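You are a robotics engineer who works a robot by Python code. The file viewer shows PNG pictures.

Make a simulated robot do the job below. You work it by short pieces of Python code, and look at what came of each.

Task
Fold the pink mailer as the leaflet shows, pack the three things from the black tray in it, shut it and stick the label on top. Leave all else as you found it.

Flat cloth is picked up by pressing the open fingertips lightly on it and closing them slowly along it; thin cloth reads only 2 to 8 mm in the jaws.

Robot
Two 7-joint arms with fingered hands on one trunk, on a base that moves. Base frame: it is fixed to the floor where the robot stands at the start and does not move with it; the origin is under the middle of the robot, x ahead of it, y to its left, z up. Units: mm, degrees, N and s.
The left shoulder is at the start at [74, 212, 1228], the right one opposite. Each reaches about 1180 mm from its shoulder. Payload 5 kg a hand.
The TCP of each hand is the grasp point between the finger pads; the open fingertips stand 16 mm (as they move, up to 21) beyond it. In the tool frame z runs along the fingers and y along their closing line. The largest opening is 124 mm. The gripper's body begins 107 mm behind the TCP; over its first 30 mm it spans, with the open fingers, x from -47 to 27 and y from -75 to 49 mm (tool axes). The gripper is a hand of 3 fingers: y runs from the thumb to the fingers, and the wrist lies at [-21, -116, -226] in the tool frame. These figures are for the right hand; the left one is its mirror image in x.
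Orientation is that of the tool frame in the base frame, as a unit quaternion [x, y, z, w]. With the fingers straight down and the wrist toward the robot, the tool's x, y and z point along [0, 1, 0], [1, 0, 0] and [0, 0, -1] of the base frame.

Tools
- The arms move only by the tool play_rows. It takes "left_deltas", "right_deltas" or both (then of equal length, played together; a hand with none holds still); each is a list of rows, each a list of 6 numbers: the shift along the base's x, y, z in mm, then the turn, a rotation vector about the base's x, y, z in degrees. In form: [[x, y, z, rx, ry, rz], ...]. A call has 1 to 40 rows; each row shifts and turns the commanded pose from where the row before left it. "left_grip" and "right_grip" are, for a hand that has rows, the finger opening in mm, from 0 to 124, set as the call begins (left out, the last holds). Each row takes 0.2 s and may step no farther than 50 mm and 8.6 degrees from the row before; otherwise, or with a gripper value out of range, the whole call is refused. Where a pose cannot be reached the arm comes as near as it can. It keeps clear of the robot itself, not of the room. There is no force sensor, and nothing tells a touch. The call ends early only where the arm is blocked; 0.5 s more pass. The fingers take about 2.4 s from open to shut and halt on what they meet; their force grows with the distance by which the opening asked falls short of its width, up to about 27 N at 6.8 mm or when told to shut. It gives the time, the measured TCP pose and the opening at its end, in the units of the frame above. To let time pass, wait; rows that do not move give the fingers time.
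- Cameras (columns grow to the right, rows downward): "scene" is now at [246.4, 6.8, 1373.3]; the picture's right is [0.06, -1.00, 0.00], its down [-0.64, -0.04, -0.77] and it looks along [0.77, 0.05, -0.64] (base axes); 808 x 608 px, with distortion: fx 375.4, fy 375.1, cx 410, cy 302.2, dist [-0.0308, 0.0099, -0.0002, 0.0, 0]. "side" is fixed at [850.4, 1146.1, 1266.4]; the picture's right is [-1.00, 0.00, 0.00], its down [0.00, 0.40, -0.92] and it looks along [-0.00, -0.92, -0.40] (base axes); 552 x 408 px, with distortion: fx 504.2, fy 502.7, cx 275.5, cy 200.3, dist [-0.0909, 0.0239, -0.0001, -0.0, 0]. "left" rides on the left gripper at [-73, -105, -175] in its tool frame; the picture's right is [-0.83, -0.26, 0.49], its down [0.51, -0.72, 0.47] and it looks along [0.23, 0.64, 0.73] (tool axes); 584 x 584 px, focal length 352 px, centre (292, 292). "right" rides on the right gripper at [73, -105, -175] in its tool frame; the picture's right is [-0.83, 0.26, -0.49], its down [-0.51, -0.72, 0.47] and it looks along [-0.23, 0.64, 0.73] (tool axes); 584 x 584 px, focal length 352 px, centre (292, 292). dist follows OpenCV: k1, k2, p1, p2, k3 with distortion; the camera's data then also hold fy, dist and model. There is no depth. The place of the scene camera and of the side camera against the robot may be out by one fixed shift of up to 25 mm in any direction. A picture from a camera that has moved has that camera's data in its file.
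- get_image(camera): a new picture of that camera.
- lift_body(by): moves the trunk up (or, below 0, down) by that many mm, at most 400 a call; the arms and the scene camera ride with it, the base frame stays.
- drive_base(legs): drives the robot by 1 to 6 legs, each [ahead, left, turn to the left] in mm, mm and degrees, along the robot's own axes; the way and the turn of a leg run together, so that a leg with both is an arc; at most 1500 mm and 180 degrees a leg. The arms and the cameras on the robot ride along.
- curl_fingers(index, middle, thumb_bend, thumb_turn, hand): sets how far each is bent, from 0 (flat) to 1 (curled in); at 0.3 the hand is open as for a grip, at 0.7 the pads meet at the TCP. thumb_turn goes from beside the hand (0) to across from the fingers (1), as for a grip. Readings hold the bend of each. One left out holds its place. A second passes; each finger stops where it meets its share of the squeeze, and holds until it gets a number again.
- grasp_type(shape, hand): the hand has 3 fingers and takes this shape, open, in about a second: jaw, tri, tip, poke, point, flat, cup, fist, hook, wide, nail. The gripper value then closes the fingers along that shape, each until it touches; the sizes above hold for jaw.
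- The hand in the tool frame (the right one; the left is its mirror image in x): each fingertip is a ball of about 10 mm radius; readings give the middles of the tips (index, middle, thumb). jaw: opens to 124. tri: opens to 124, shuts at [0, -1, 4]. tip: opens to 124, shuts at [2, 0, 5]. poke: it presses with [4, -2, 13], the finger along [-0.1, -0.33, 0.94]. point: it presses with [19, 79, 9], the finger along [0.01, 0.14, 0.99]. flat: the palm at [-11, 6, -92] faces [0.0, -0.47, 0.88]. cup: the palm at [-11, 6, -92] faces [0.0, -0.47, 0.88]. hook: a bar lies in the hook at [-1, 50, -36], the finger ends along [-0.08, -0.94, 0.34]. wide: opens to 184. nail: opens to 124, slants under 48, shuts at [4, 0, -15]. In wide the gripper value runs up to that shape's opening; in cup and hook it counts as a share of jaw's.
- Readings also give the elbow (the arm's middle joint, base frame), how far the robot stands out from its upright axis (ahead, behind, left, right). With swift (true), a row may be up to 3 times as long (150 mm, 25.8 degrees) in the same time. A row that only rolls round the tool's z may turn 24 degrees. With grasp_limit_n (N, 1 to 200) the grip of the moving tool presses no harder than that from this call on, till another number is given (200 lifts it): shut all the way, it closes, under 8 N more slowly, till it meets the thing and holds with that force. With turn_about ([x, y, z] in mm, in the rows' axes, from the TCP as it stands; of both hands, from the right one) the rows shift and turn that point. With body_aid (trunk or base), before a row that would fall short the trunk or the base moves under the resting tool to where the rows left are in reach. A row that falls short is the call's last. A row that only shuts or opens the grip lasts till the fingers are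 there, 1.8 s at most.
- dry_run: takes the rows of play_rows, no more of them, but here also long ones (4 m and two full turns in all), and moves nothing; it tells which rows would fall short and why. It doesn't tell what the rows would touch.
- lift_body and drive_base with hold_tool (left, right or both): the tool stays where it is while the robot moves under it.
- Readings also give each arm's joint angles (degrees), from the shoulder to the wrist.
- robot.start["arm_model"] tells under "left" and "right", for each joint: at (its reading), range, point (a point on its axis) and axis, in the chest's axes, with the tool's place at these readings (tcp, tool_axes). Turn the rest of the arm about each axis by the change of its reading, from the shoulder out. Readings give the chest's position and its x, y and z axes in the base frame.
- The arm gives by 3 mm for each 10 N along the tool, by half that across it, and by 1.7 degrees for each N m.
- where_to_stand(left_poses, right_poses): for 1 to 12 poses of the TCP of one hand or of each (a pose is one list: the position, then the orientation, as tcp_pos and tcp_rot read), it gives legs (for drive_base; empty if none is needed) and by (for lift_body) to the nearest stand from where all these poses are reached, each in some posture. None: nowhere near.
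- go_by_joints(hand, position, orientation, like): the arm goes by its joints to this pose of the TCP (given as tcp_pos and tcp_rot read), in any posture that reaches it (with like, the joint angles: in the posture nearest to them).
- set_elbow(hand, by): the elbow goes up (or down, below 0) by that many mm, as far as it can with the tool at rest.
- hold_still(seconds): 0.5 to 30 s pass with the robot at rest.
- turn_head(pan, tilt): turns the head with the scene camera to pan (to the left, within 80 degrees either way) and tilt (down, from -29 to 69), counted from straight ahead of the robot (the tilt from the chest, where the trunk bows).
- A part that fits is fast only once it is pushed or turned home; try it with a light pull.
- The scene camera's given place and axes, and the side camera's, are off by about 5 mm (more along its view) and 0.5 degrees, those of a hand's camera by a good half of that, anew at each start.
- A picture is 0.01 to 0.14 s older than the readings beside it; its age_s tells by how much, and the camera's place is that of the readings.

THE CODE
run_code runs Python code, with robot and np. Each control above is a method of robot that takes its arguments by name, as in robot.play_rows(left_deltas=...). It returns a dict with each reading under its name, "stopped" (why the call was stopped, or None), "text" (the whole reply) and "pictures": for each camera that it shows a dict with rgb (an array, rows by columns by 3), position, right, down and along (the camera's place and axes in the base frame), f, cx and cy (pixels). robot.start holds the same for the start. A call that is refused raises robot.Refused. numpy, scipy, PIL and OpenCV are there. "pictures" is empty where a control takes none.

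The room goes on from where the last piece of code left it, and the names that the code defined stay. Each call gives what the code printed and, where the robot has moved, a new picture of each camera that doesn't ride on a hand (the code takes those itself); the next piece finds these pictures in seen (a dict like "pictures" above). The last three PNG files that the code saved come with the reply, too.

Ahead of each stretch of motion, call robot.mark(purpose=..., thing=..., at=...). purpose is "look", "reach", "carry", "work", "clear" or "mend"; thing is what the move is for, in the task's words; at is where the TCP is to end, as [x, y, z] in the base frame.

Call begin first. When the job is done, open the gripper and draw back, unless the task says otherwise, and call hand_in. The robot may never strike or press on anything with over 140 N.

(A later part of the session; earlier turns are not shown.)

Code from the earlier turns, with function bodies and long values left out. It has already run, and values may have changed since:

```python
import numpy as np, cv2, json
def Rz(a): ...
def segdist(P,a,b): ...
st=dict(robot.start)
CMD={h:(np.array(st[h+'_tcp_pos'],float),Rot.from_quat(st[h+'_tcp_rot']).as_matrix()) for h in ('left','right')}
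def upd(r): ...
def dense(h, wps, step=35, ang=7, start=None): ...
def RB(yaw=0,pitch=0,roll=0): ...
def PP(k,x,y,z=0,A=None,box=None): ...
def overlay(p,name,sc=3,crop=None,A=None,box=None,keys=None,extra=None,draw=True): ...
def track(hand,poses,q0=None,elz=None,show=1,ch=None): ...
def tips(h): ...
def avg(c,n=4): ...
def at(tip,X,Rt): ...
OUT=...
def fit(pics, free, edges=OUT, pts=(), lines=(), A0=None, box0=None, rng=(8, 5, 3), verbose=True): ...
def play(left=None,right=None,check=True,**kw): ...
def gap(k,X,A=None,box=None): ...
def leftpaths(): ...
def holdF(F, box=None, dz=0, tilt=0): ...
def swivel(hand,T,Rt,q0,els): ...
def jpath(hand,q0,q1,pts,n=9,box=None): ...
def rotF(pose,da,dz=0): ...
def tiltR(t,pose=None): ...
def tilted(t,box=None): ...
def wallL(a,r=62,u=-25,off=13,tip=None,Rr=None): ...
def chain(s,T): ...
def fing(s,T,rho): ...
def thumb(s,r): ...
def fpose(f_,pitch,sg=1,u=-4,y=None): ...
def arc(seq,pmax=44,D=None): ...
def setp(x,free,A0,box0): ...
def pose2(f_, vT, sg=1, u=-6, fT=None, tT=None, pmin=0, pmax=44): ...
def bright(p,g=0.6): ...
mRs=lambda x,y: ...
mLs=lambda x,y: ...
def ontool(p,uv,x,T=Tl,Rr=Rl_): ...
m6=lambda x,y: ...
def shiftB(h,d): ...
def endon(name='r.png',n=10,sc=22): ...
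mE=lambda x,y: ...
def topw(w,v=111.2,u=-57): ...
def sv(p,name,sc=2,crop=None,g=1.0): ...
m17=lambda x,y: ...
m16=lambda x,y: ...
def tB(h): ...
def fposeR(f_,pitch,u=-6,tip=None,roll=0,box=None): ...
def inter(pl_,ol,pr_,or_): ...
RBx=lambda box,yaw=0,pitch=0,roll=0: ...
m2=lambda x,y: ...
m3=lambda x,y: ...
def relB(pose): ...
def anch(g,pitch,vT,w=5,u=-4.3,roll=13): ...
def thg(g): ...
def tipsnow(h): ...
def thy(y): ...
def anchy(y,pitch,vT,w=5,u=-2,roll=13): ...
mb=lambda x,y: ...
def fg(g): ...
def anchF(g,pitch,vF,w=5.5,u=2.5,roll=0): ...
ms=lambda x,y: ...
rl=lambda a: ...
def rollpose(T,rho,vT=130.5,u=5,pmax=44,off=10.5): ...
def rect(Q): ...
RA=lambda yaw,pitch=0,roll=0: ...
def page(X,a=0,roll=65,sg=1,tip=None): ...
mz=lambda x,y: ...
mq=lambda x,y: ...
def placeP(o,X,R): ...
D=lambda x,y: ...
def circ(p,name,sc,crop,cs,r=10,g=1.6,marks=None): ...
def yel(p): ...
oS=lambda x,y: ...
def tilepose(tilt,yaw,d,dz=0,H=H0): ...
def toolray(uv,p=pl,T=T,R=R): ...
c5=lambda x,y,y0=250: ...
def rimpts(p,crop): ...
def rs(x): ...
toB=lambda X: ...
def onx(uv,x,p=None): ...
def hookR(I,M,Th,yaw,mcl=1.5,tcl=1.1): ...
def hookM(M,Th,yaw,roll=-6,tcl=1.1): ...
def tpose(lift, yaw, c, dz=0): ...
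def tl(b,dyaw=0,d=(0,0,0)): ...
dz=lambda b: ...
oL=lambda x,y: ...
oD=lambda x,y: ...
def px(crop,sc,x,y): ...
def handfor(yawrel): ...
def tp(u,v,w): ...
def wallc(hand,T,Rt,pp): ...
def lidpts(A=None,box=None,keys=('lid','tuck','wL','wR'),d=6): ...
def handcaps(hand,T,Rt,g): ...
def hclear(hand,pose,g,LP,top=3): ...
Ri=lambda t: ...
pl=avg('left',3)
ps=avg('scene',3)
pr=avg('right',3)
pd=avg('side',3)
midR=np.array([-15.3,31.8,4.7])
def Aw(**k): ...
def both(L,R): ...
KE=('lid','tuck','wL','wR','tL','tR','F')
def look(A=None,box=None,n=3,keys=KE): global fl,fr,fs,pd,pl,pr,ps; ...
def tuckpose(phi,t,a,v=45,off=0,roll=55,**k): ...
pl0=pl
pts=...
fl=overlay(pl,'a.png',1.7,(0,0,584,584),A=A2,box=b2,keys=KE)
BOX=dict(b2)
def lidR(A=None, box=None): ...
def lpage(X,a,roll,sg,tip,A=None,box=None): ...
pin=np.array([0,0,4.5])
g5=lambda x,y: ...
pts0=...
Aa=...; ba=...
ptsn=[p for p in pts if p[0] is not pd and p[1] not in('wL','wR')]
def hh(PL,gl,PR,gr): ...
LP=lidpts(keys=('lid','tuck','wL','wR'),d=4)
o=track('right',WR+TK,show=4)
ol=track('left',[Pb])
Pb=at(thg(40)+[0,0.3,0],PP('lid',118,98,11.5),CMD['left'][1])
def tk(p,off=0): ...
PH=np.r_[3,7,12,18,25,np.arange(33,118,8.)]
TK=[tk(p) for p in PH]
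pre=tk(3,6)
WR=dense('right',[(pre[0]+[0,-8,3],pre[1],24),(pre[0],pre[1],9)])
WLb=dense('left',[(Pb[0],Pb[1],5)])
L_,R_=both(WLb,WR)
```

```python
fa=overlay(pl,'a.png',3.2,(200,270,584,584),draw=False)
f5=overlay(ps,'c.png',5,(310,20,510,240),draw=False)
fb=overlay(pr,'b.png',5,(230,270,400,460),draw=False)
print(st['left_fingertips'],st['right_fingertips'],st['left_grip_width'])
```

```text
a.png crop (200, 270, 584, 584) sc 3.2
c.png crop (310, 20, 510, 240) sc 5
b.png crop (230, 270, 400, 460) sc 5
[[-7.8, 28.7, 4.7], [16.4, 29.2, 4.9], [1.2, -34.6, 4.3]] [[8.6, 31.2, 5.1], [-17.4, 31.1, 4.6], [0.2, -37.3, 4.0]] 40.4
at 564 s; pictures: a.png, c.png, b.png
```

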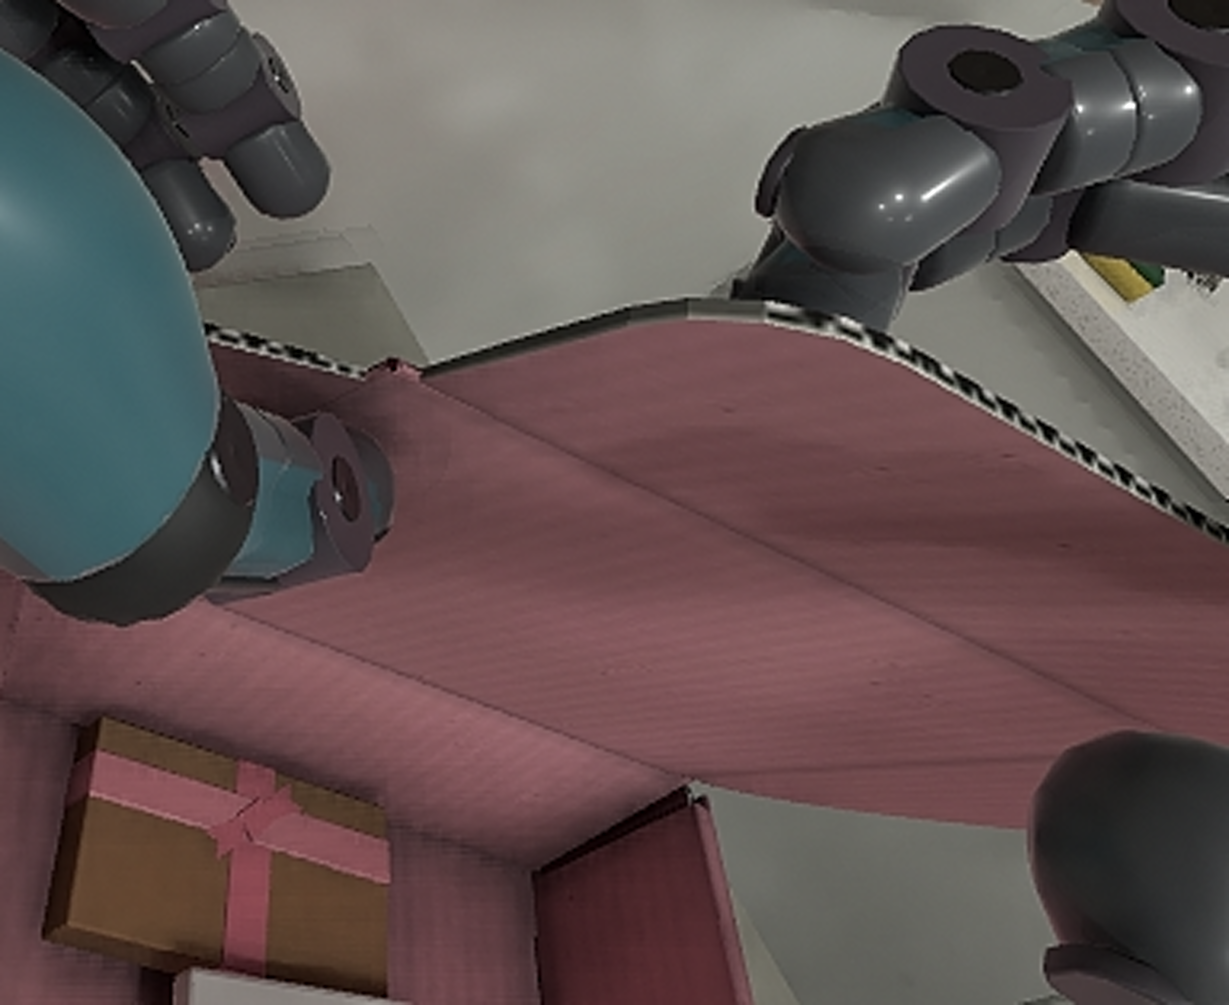

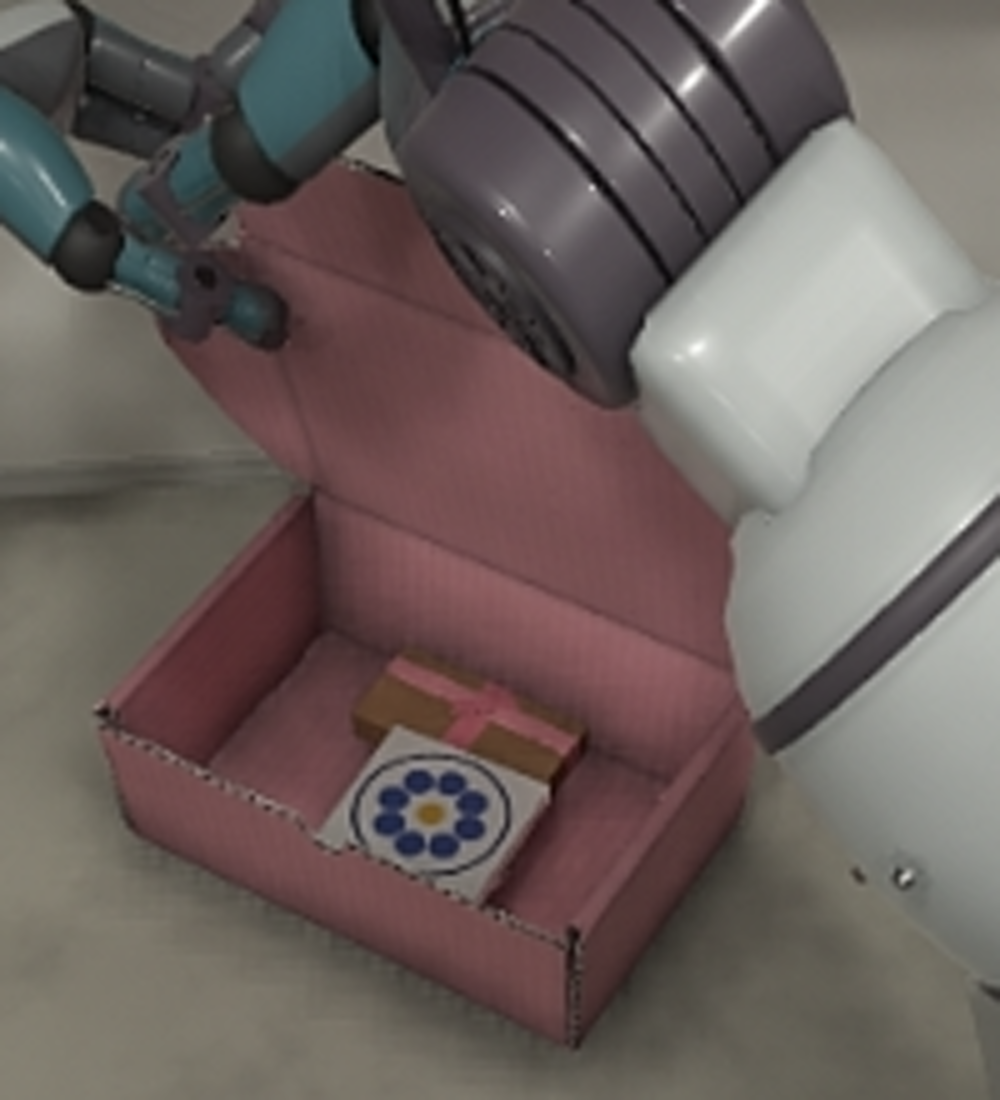

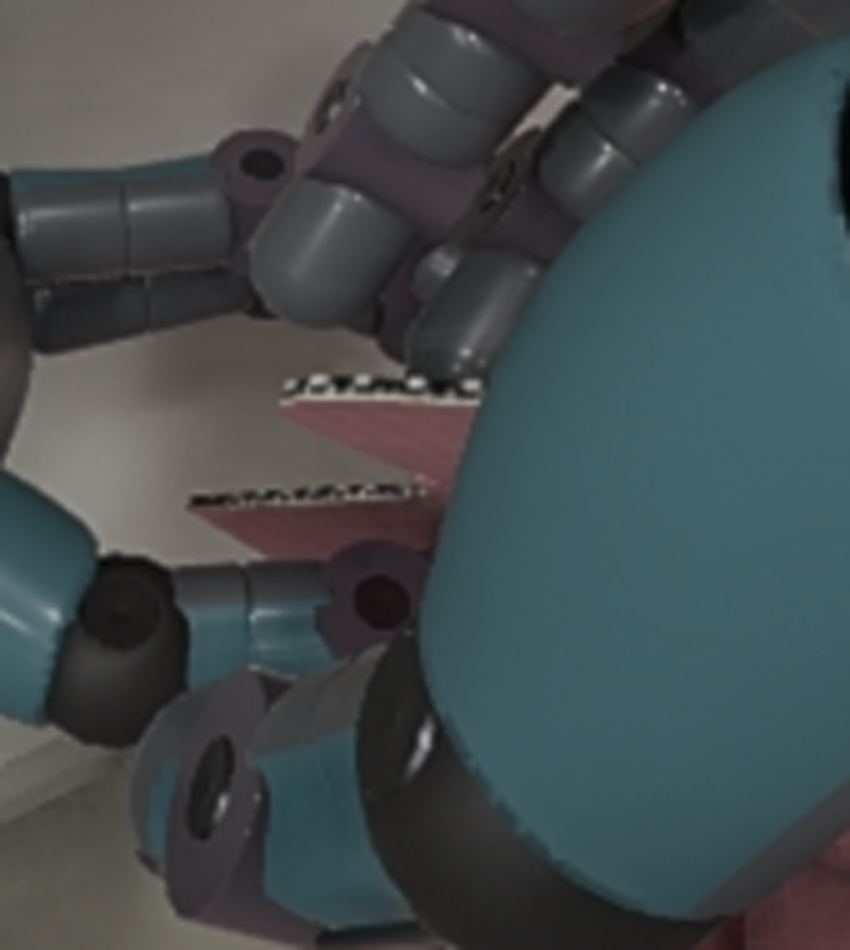

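```python
pts=[(ps,'F',(74.5,116),f5(572,945)),(ps,'F',(0,116),f5(570,1043)),(ps,'F',(74.5,-116),f5(100,727)),(ps,'F',(0,-116),f5(129,830)),(ps,'lid',(0,107),f5(320,490)),(ps,'lid',(149,107),f5(238,234)),
(pl,'lid',(149,107),fa(394,368)),(pl,'lid',(0,-107),fa(683,777)),(pl,'lid',(149,-107),fa(1190,738))][:-1]
lines=[(pl,'lid',(149,107),(149,-107),fa(1100,700)),(pl,'lid',(0,107),(0,-107),fa(300,633)),(pl,'lid',(0,-107),(149,-107),fa(1000,765))]
A1,b1=fit([pl],['x','y','th','lid','tuck','wL','wR','K'],edges={k:OUT[k] for k in('tuck','wL','wR')},pts=pts,lines=lines,A0=Aw(lid=16,tuck=8),rng=(10,6,3))
overlay(pl,'a.png',3.2,(200,270,584,584),A=A1,box=b1,keys=KE)
print(gap('lid',tips('left'),A1,b1).round(1)); print(gap('tuck',tips('right'),A1,b1).round(1))
```

```text
pose [1009.7   77.9  823. ] -28.21 {'lid': 16.8, 'tuck': 9.6, 'wL': 3.1, 'wR': -0.6, 'K': 88.1} rms 0.2 [19]
a.png crop (200, 270, 584, 584) sc 3.2
[[112.9 115.3 -53.3]
 [ 92.4 124.8 -44.5]
 [120.8  96.1   7.2]]
[[ 67.2  86.7 -22.6]
 [ 47.5  71.4 -15. ]
 [ 89.4  75.1  41.7]]
at 564 s; pictures: a.png
```

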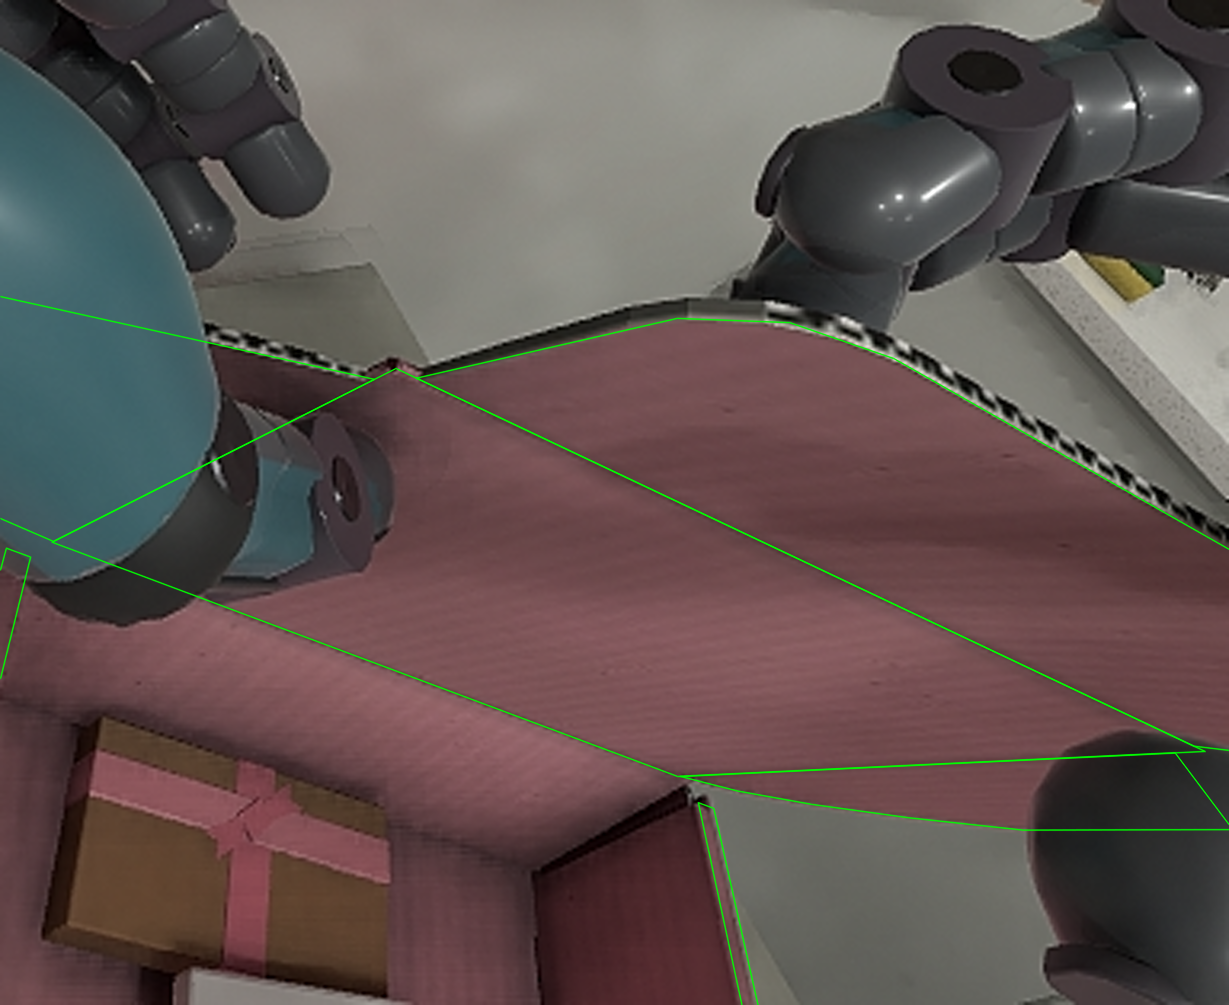

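```python
BOX=dict(b1); BOX['C']=b1['C'].copy(); ANG=dict(A1)
ZO=-3.7
Rcl=RB(-2,0,-65)
Pc=at(pin,PP('lid',117,95,ZO),Rcl)
print(relB(CMD['left']),relB(Pc))
# rotate about the thumb first, then shift as the jaw closes
Xth=tips('left')[2]
Pm=at(thg(38),Xth,Rcl)
W1=dense('left',[(Pm[0],Rcl,20)],ang=6)
W2=dense('left',[(Pc[0],Rcl,5)],start=W1[-1])
o=track('left',W1+W2,show=2)
L=lidpts(keys=('lid','tuck','wL'),d=4)
print(hclear('left',Pm,38,L,5),hclear('left',Pc,3,L,7),hh(Pc,3,CMD['right'],44),wallc('left',Pm[0],Pm[1],o[len(W1)-1][2]))
```

```text
(array([ 75.1, 112.6, 192.5]), array([ 21.6,   0. , -65. ])) (array([ 53. ,  99.1, 190.4]), array([ -2.,   0., -65.]))
0 [1127.  139. 1015.] [ 80.  40. -96.  64.  -9.  36. 155.] 0.0 [ 673.  512. 1255.] {'leaf': (98, 'upper'), 'shelf': (89, 'bulb')}
2 [1121.  134. 1014.] [ 81.  34. -96.  51. -11.  53. 153.] 0.0 [ 701.  469. 1249.] {'leaf': (93, 'upper'), 'shelf': (78, 'bulb')}
4 [1115.  134. 1014.] [ 81.  31. -96.  44. -12.  62. 151.] 0.0 [ 713.  444. 1246.] {'leaf': (91, 'upper'), 'shelf': (74, 'bulb')}
6 [1107.  138. 1014.] [ 81.  32. -96.  47. -12.  61. 151.] 0.0 [ 708.  456. 1247.] {'leaf': (93, 'upper'), 'shelf': (75, 'bulb')}
7 [1103.  140. 1013.] [ 81.  33. -96.  48. -12.  60. 151.] 0.0 [ 705.  461. 1248.] {'leaf': (93, 'upper'), 'shelf': (76, 'bulb')}
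[(-5.6, 'th2', 'wL'), (-4.7, 'th3', 'lid'), (-3.8, 'th3', 'wL'), (1.8, 'th2', 'lid'), (5.2, 'th1', 'wL')] [(-5.1, 'th2', 'wL'), (-4.1, 'th3', 'lid'), (-3.1, 'th3', 'wL'), (-0.1, 'mid3', 'lid'), (1.5, 'mid3', 'wL'), (1.9, 'th2', 'lid'), (5.3, 'ix3', 'lid')] (60, 'ix2', 'mid3') (42, 'palm')
at 564 s; pictures: none, as the robot has not moved
```

```python
Rcl=RB(4,0,-65)
Pc=at(pin,PP('lid',117,93.5,ZO-2),Rcl)
Pm=at(thg(38),Xth+Rz(BOX['th'])@np.array([1,-1,-2.]),Rcl)
W1=dense('left',[(Pm[0],Rcl,20)],ang=6)
W2=dense('left',[(Pc[0],Rcl,4.5)],start=W1[-1])
robot.mark(purpose='mend',thing='lid: clamp it with the left hand',at=list(map(float,Pc[0])))
r=play(left=W1)
r=play(left=W2+[W2[-1]]*3,lg=0,grasp_limit_n=200)
print(st['left_fingertips'],st['right_fingertips'])
def look2():
    global pl,pr,ps,pd,fa,f5,fb
    pl=avg('left',3); ps=avg('scene',3); pr=avg('right',3); pd=avg('side',3)
    fa=overlay(pl,'a.png',2.6,(160,200,584,584),draw=False); f5=overlay(ps,'c.png',4.5,(290,10,510,240),draw=False); fb=overlay(pr,'b.png',2.2,(100,200,584,584),draw=False)
look2()
```

```text
left tcp [1119.7  134.5 1012.3] err [-0.7  1.4  0.2] [-0.1  0.3 -0. ] grip 38.0 elbow [700.3, 471.3, 1251.2] q [81.0, 34.1, -97.0, 51.5, -9.9, 52.6, 152.1]
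left tcp [1103.4  139.4 1014.4] err [-0.5  1.3  0.5] [-0.1  0.2 -0.2] grip 9.8 elbow [690.3, 490.7, 1251.8] q [81.1, 36.9, -97.1, 56.3, -10.1, 50.5, 152.2]
[[-6.8, 0.6, 2.7], [14.5, 7.2, 3.6], [-0.2, -15.7, 1.2]] [[8.6, 31.2, 5.1], [-14.7, 32.9, 5.0], [0.2, -37.3, 4.0]]
a.png crop (160, 200, 584, 584) sc 2.6
c.png crop (290, 10, 510, 240) sc 4.5
b.png crop (100, 200, 584, 584) sc 2.2
at 568 s; pictures: scene, side, a.png, c.png, b.png
```

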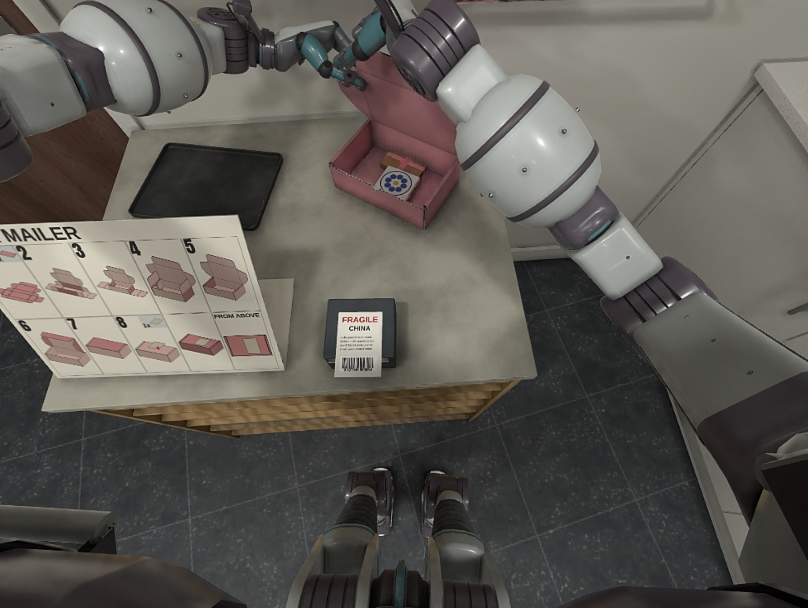

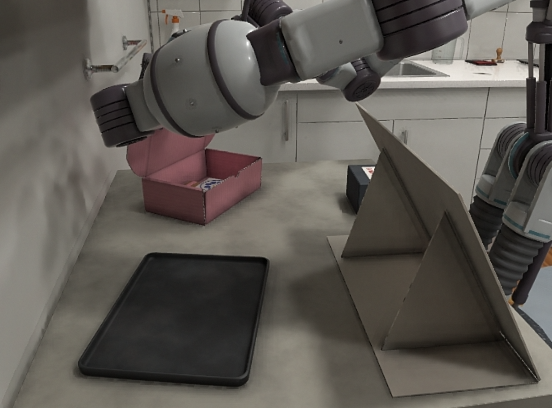

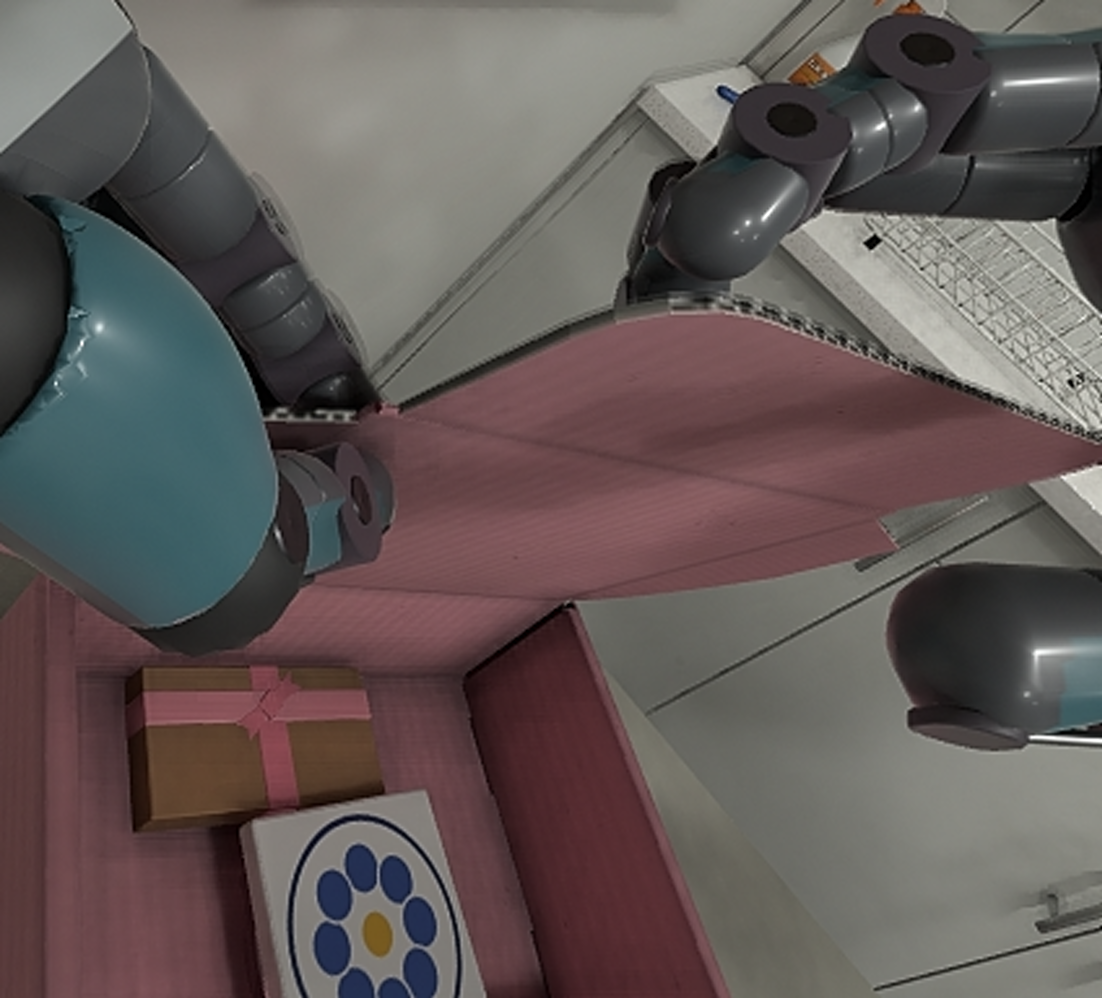

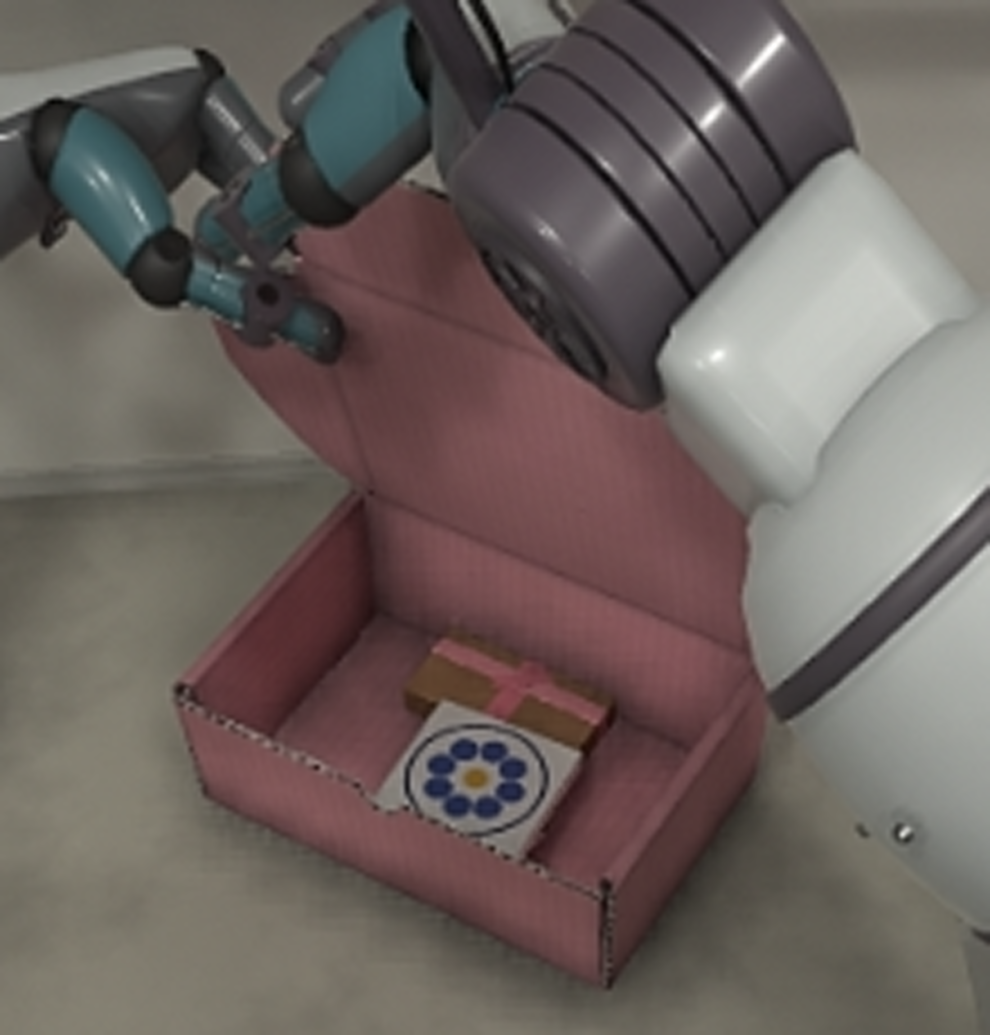

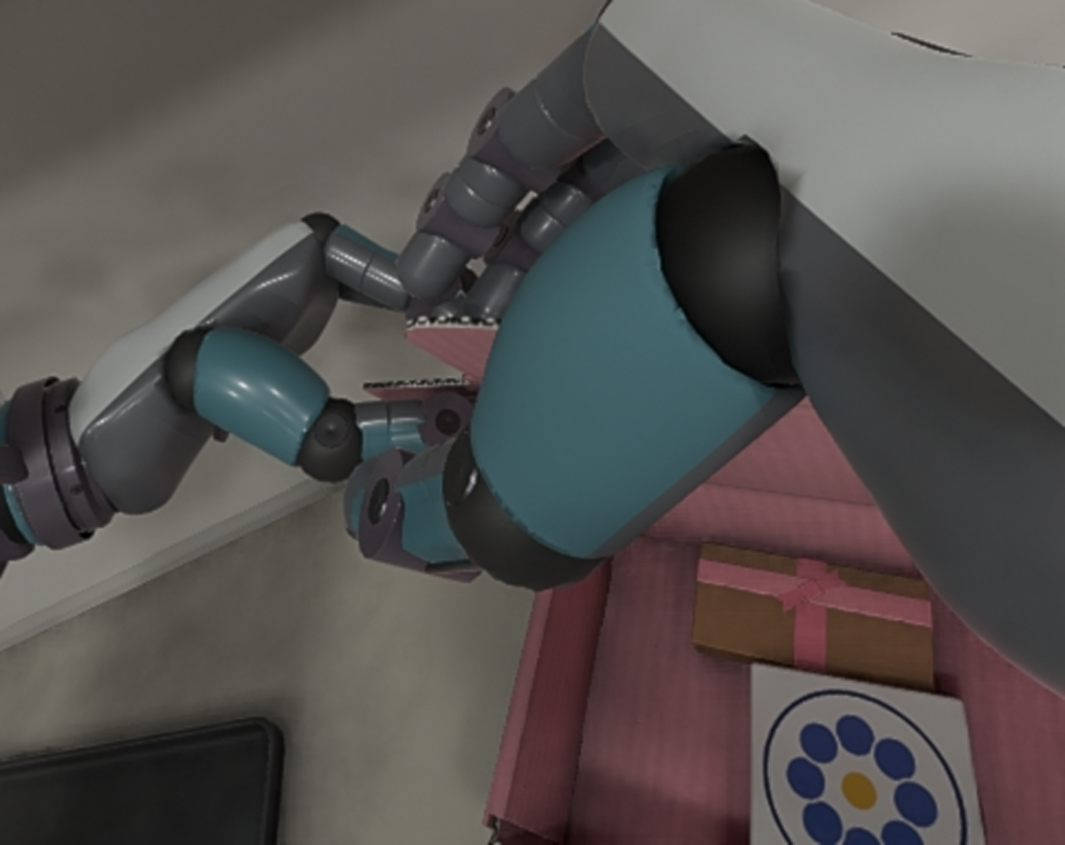

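```python
look2()
r=upd(robot.hold_still(seconds=0.5)) if 0 else None
print(tips('left').round(1))
```

```text
a.png crop (160, 200, 584, 584) sc 2.6
c.png crop (290, 10, 510, 240) sc 4.5
b.png crop (100, 200, 584, 584) sc 2.2
[[1101.8  134.3 1019.4]
 [1111.1  139.   999.7]
 [1088.6  144.8 1014.1]]
at 568 s; pictures: a.png, c.png, b.png
```

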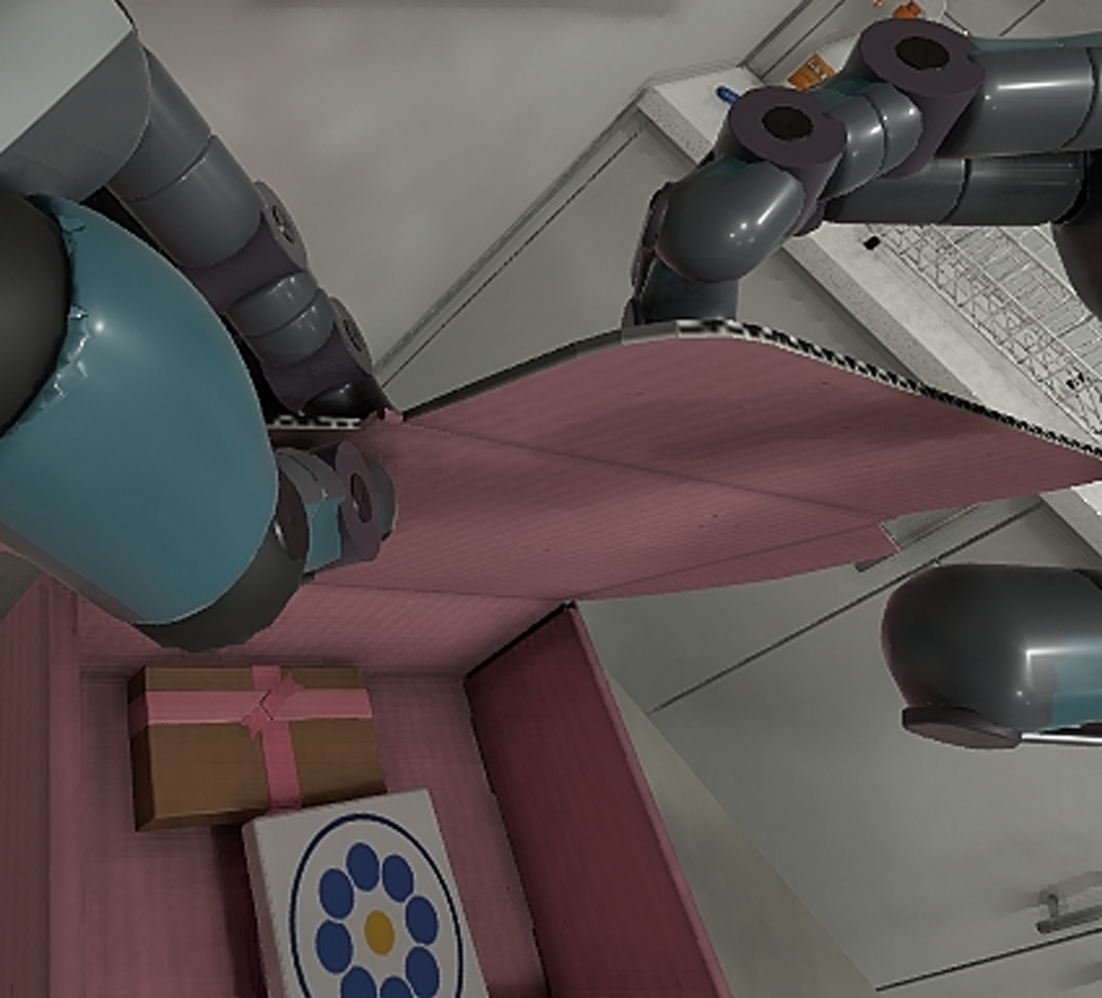

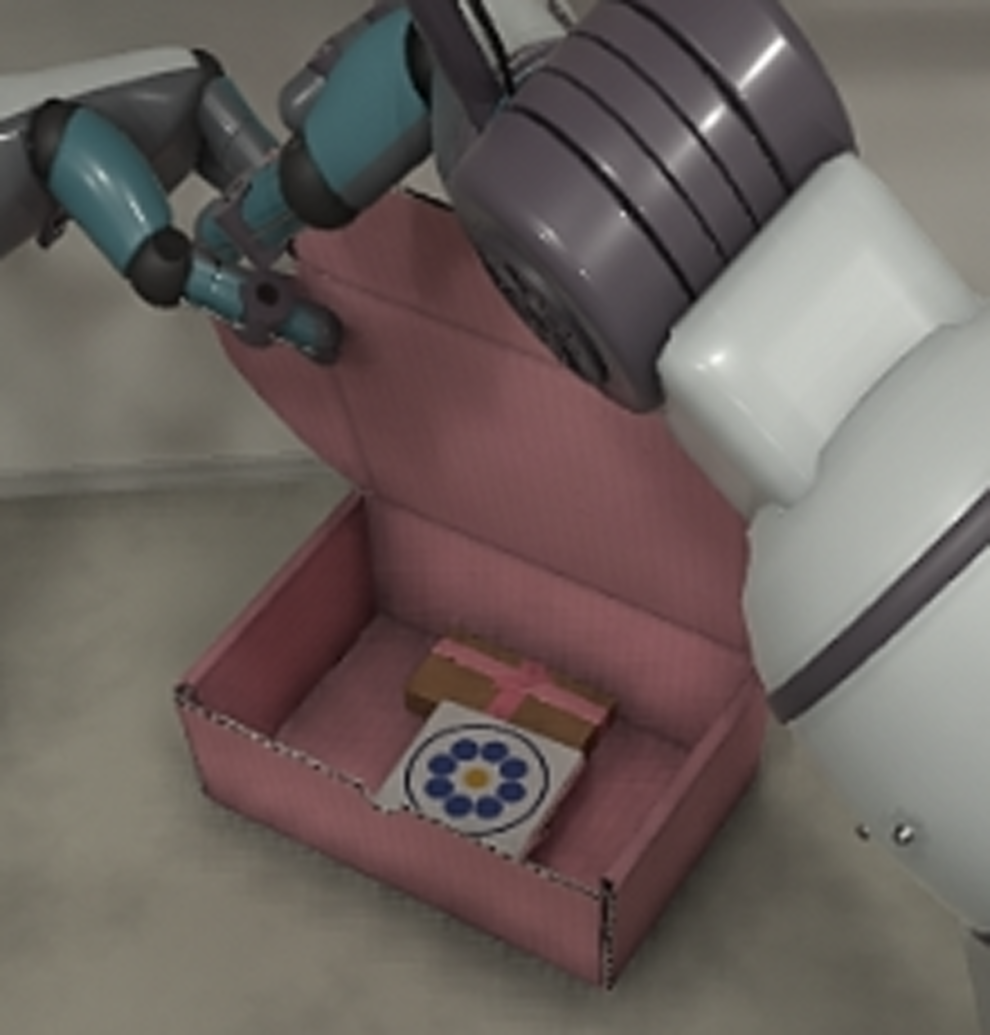

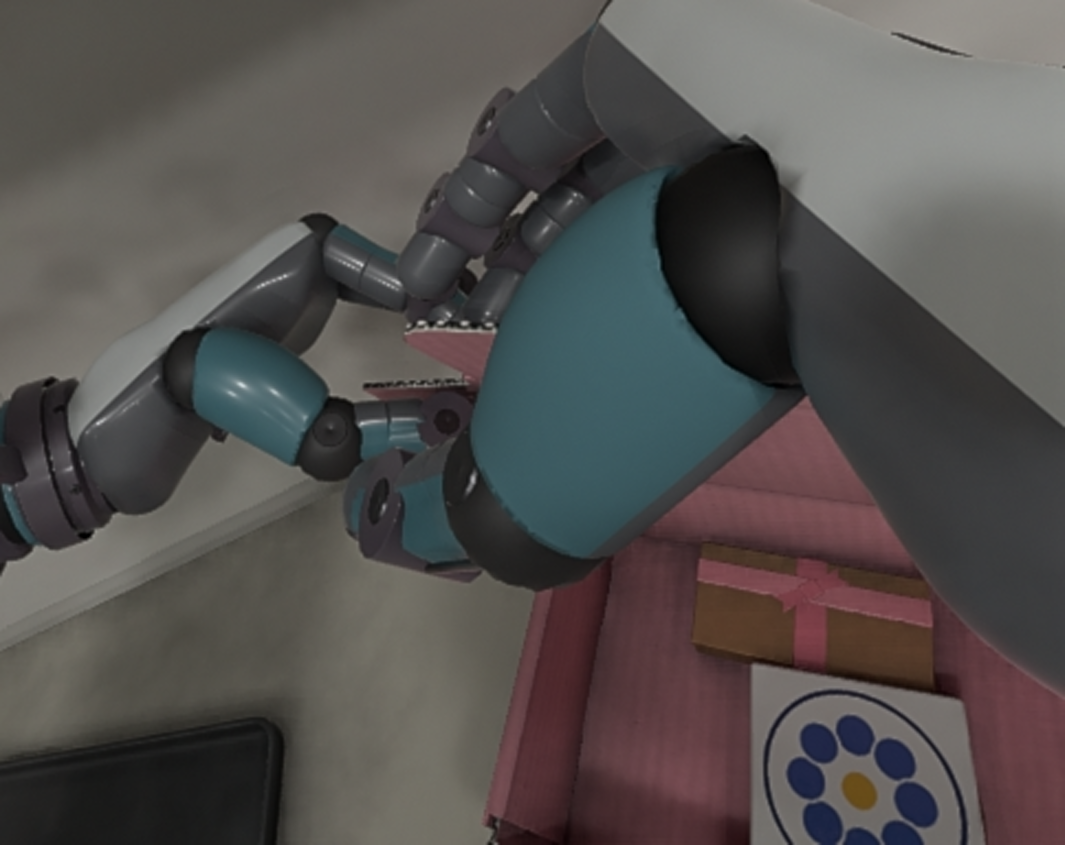

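```python
pts=[(ps,'F',(74.5,116),f5(606,897)),(ps,'F',(0,116),f5(604,985)),(ps,'F',(74.5,-116),f5(178,702)),(ps,'F',(0,-116),f5(205,795)),(ps,'lid',(0,107),f5(372,491)),(ps,'lid',(149,107),f5(292,262)),
(pl,'lid',(149,107),fa(381,415)),(pl,'lid',(0,-107),fa(565,599)),(pl,'lid',(149,-107),fa(897,517)),(pl,'wR',(67,119),fa(899,552))]
lines=[(pl,'lid',(149,107),(149,-107),fa(650,470)),(pl,'lid',(0,107),(0,-107),fa(350,588))]
A1,b1=fit([pl],['x','y','th','lid','tuck','wL','wR','K'],edges={k:OUT[k] for k in('tuck','wR')},pts=pts,lines=lines,A0=Aw(lid=16,tuck=12),rng=(10,6,3))
overlay(pl,'a.png',2.6,(160,200,584,584),A=A1,box=b1,keys=KE)
r=upd(robot.get_image(camera='left')); print([k for k in r if k!='pictures'])
print(st['left_fingertips'],st['right_fingertips'],st['left_grip_width'],st['right_tcp_pos'],st['time_s'])
print(gap('lid',tips('left'),A1,b1).round(1)); print(gap('tuck',tips('right'),A1,b1).round(1))
```

```text
pose [1007.9   81.7  823. ] -27.37 {'lid': 18.2, 'tuck': 5.3, 'wL': 3.1, 'wR': 0.8, 'K': 87.7} rms 0.28 [42]
a.png crop (160, 200, 584, 584) sc 2.6
['stopped', 'text', 'taken']
[[-6.8, 0.6, 2.7], [14.5, 7.2, 3.6], [-0.2, -15.7, 1.2]] [[8.6, 31.2, 5.1], [-14.7, 32.9, 5.0], [0.2, -37.3, 4.0]] 9.8 [1047.9, 142.8, 1107.9] 567.1
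[[123.   89.9 -13.6]
 [102.3  98.3 -14. ]
 [122.4  93.1   3.8]]
[[ 66.9  84.  -24.8]
 [ 48.1  70.7 -20.4]
 [ 85.6  73.3  40.8]]
at 568 s; pictures: a.png
```

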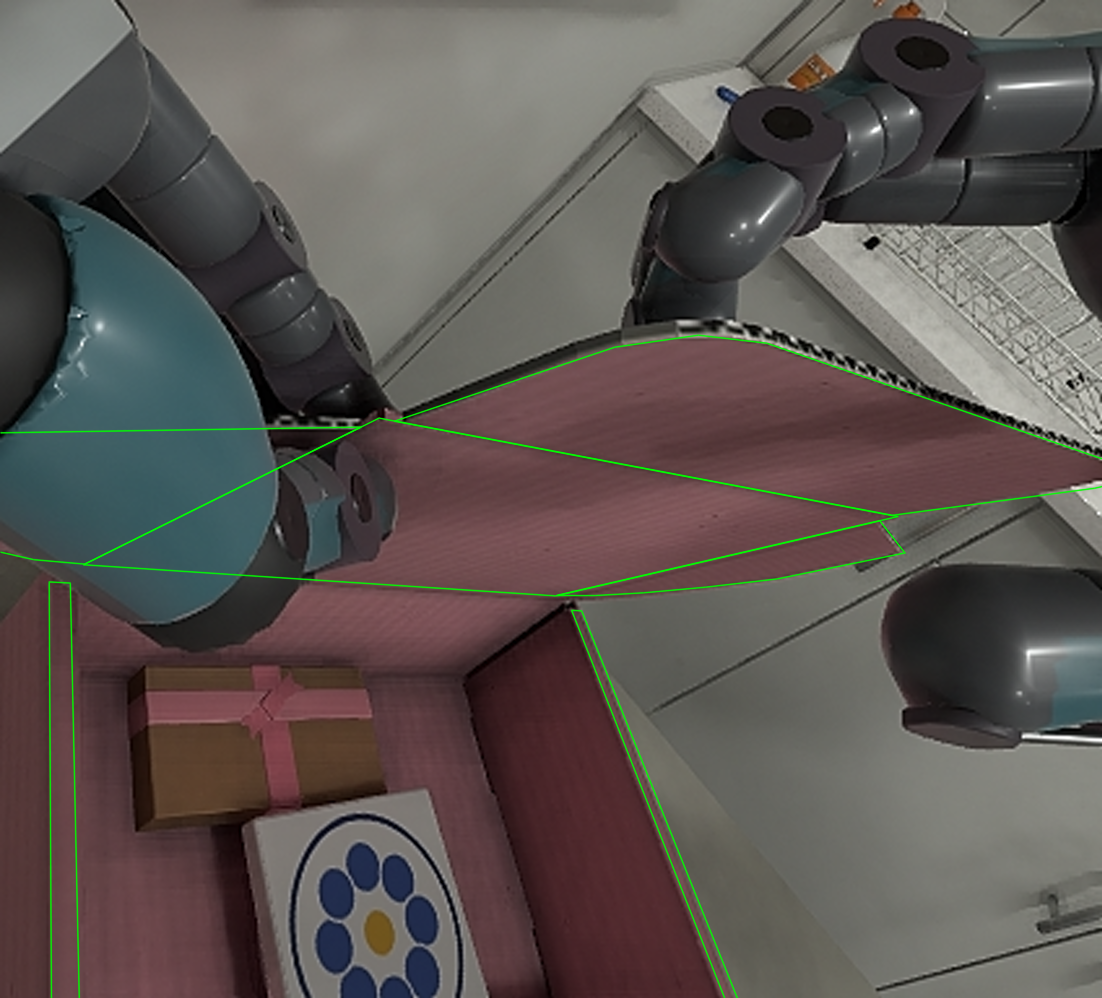

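```python
BOX=dict(b1); BOX['C']=b1['C'].copy(); ANG=dict(A1)
Rr0=CMD['right'][1]; print(relB(CMD['right']))
def tk(p,t,a,off=0,v=71,roll=55,**k):
    X=PP('tuck',t,v,-15.2-off,Aw(tuck=p,**k)); return page(X,a,roll,1,tip=midR)
W0=[tk(5,58,-3,5),tk(5,66,-3,4)]
TK=[tk(p,t,a) for p,t,a in((5,66,-3),(10,65,-3),(16,63.5,-3),(23,61.5,-2),(30,59.5,-1),(38,57,0),(46,55,2))]
for p,P in zip((5,46),(TK[0],TK[-1])):
    L=lidpts(Aw(tuck=p),keys=('lid','tuck','wR'),d=4)
    print(hclear('right',P,44,L,4),hh(CMD['left'],3,P,44))
robot.mark(purpose='work',thing='fold the tuck flap in',at=list(map(float,TK[-1][0])))
r=play(right=dense('right',[(p[0],p[1],12) for p in W0])+TK)
print(st['left_fingertips'],st['right_fingertips'],st['left_grip_width'])
look2()
```

```text
(array([  7.6,  73.1, 284.5]), array([ 4.,  0., 55.]))
[(3.8, 'mid3', 'tuck'), (14.2, 'mid2', 'tuck'), (14.5, 'ix3', 'tuck'), (27.9, 'ix2', 'tuck')] (72, 'th1', 'mid3')
[(3.7, 'mid3', 'tuck'), (16.0, 'mid2', 'tuck'), (21.2, 'ix3', 'tuck'), (33.7, 'ix2', 'tuck')] (57, 'th1', 'mid3')
right tcp [1013.4  162.5 1096.8] err [ 0.3 -3.3  1.6] [ 0.2 -0.7 -0. ] grip 53.9 elbow [598.2, -281.5, 1008.7] q [43.5, 14.3, -46.9, 109.8, 0.6, -69.8, 105.5]
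[[-8.4, -2.4, 2.1], [14.9, 6.2, 3.6], [0.7, -17.1, 2.1]] [[8.6, 31.2, 5.1], [-19.3, 31.2, 7.5], [0.2, -37.3, 4.0]] 2.8
a.png crop (160, 200, 584, 584) sc 2.6
c.png crop (290, 10, 510, 240) sc 4.5
b.png crop (100, 200, 584, 584) sc 2.2
at 570 s; pictures: scene, side, a.png, c.png, b.png
```

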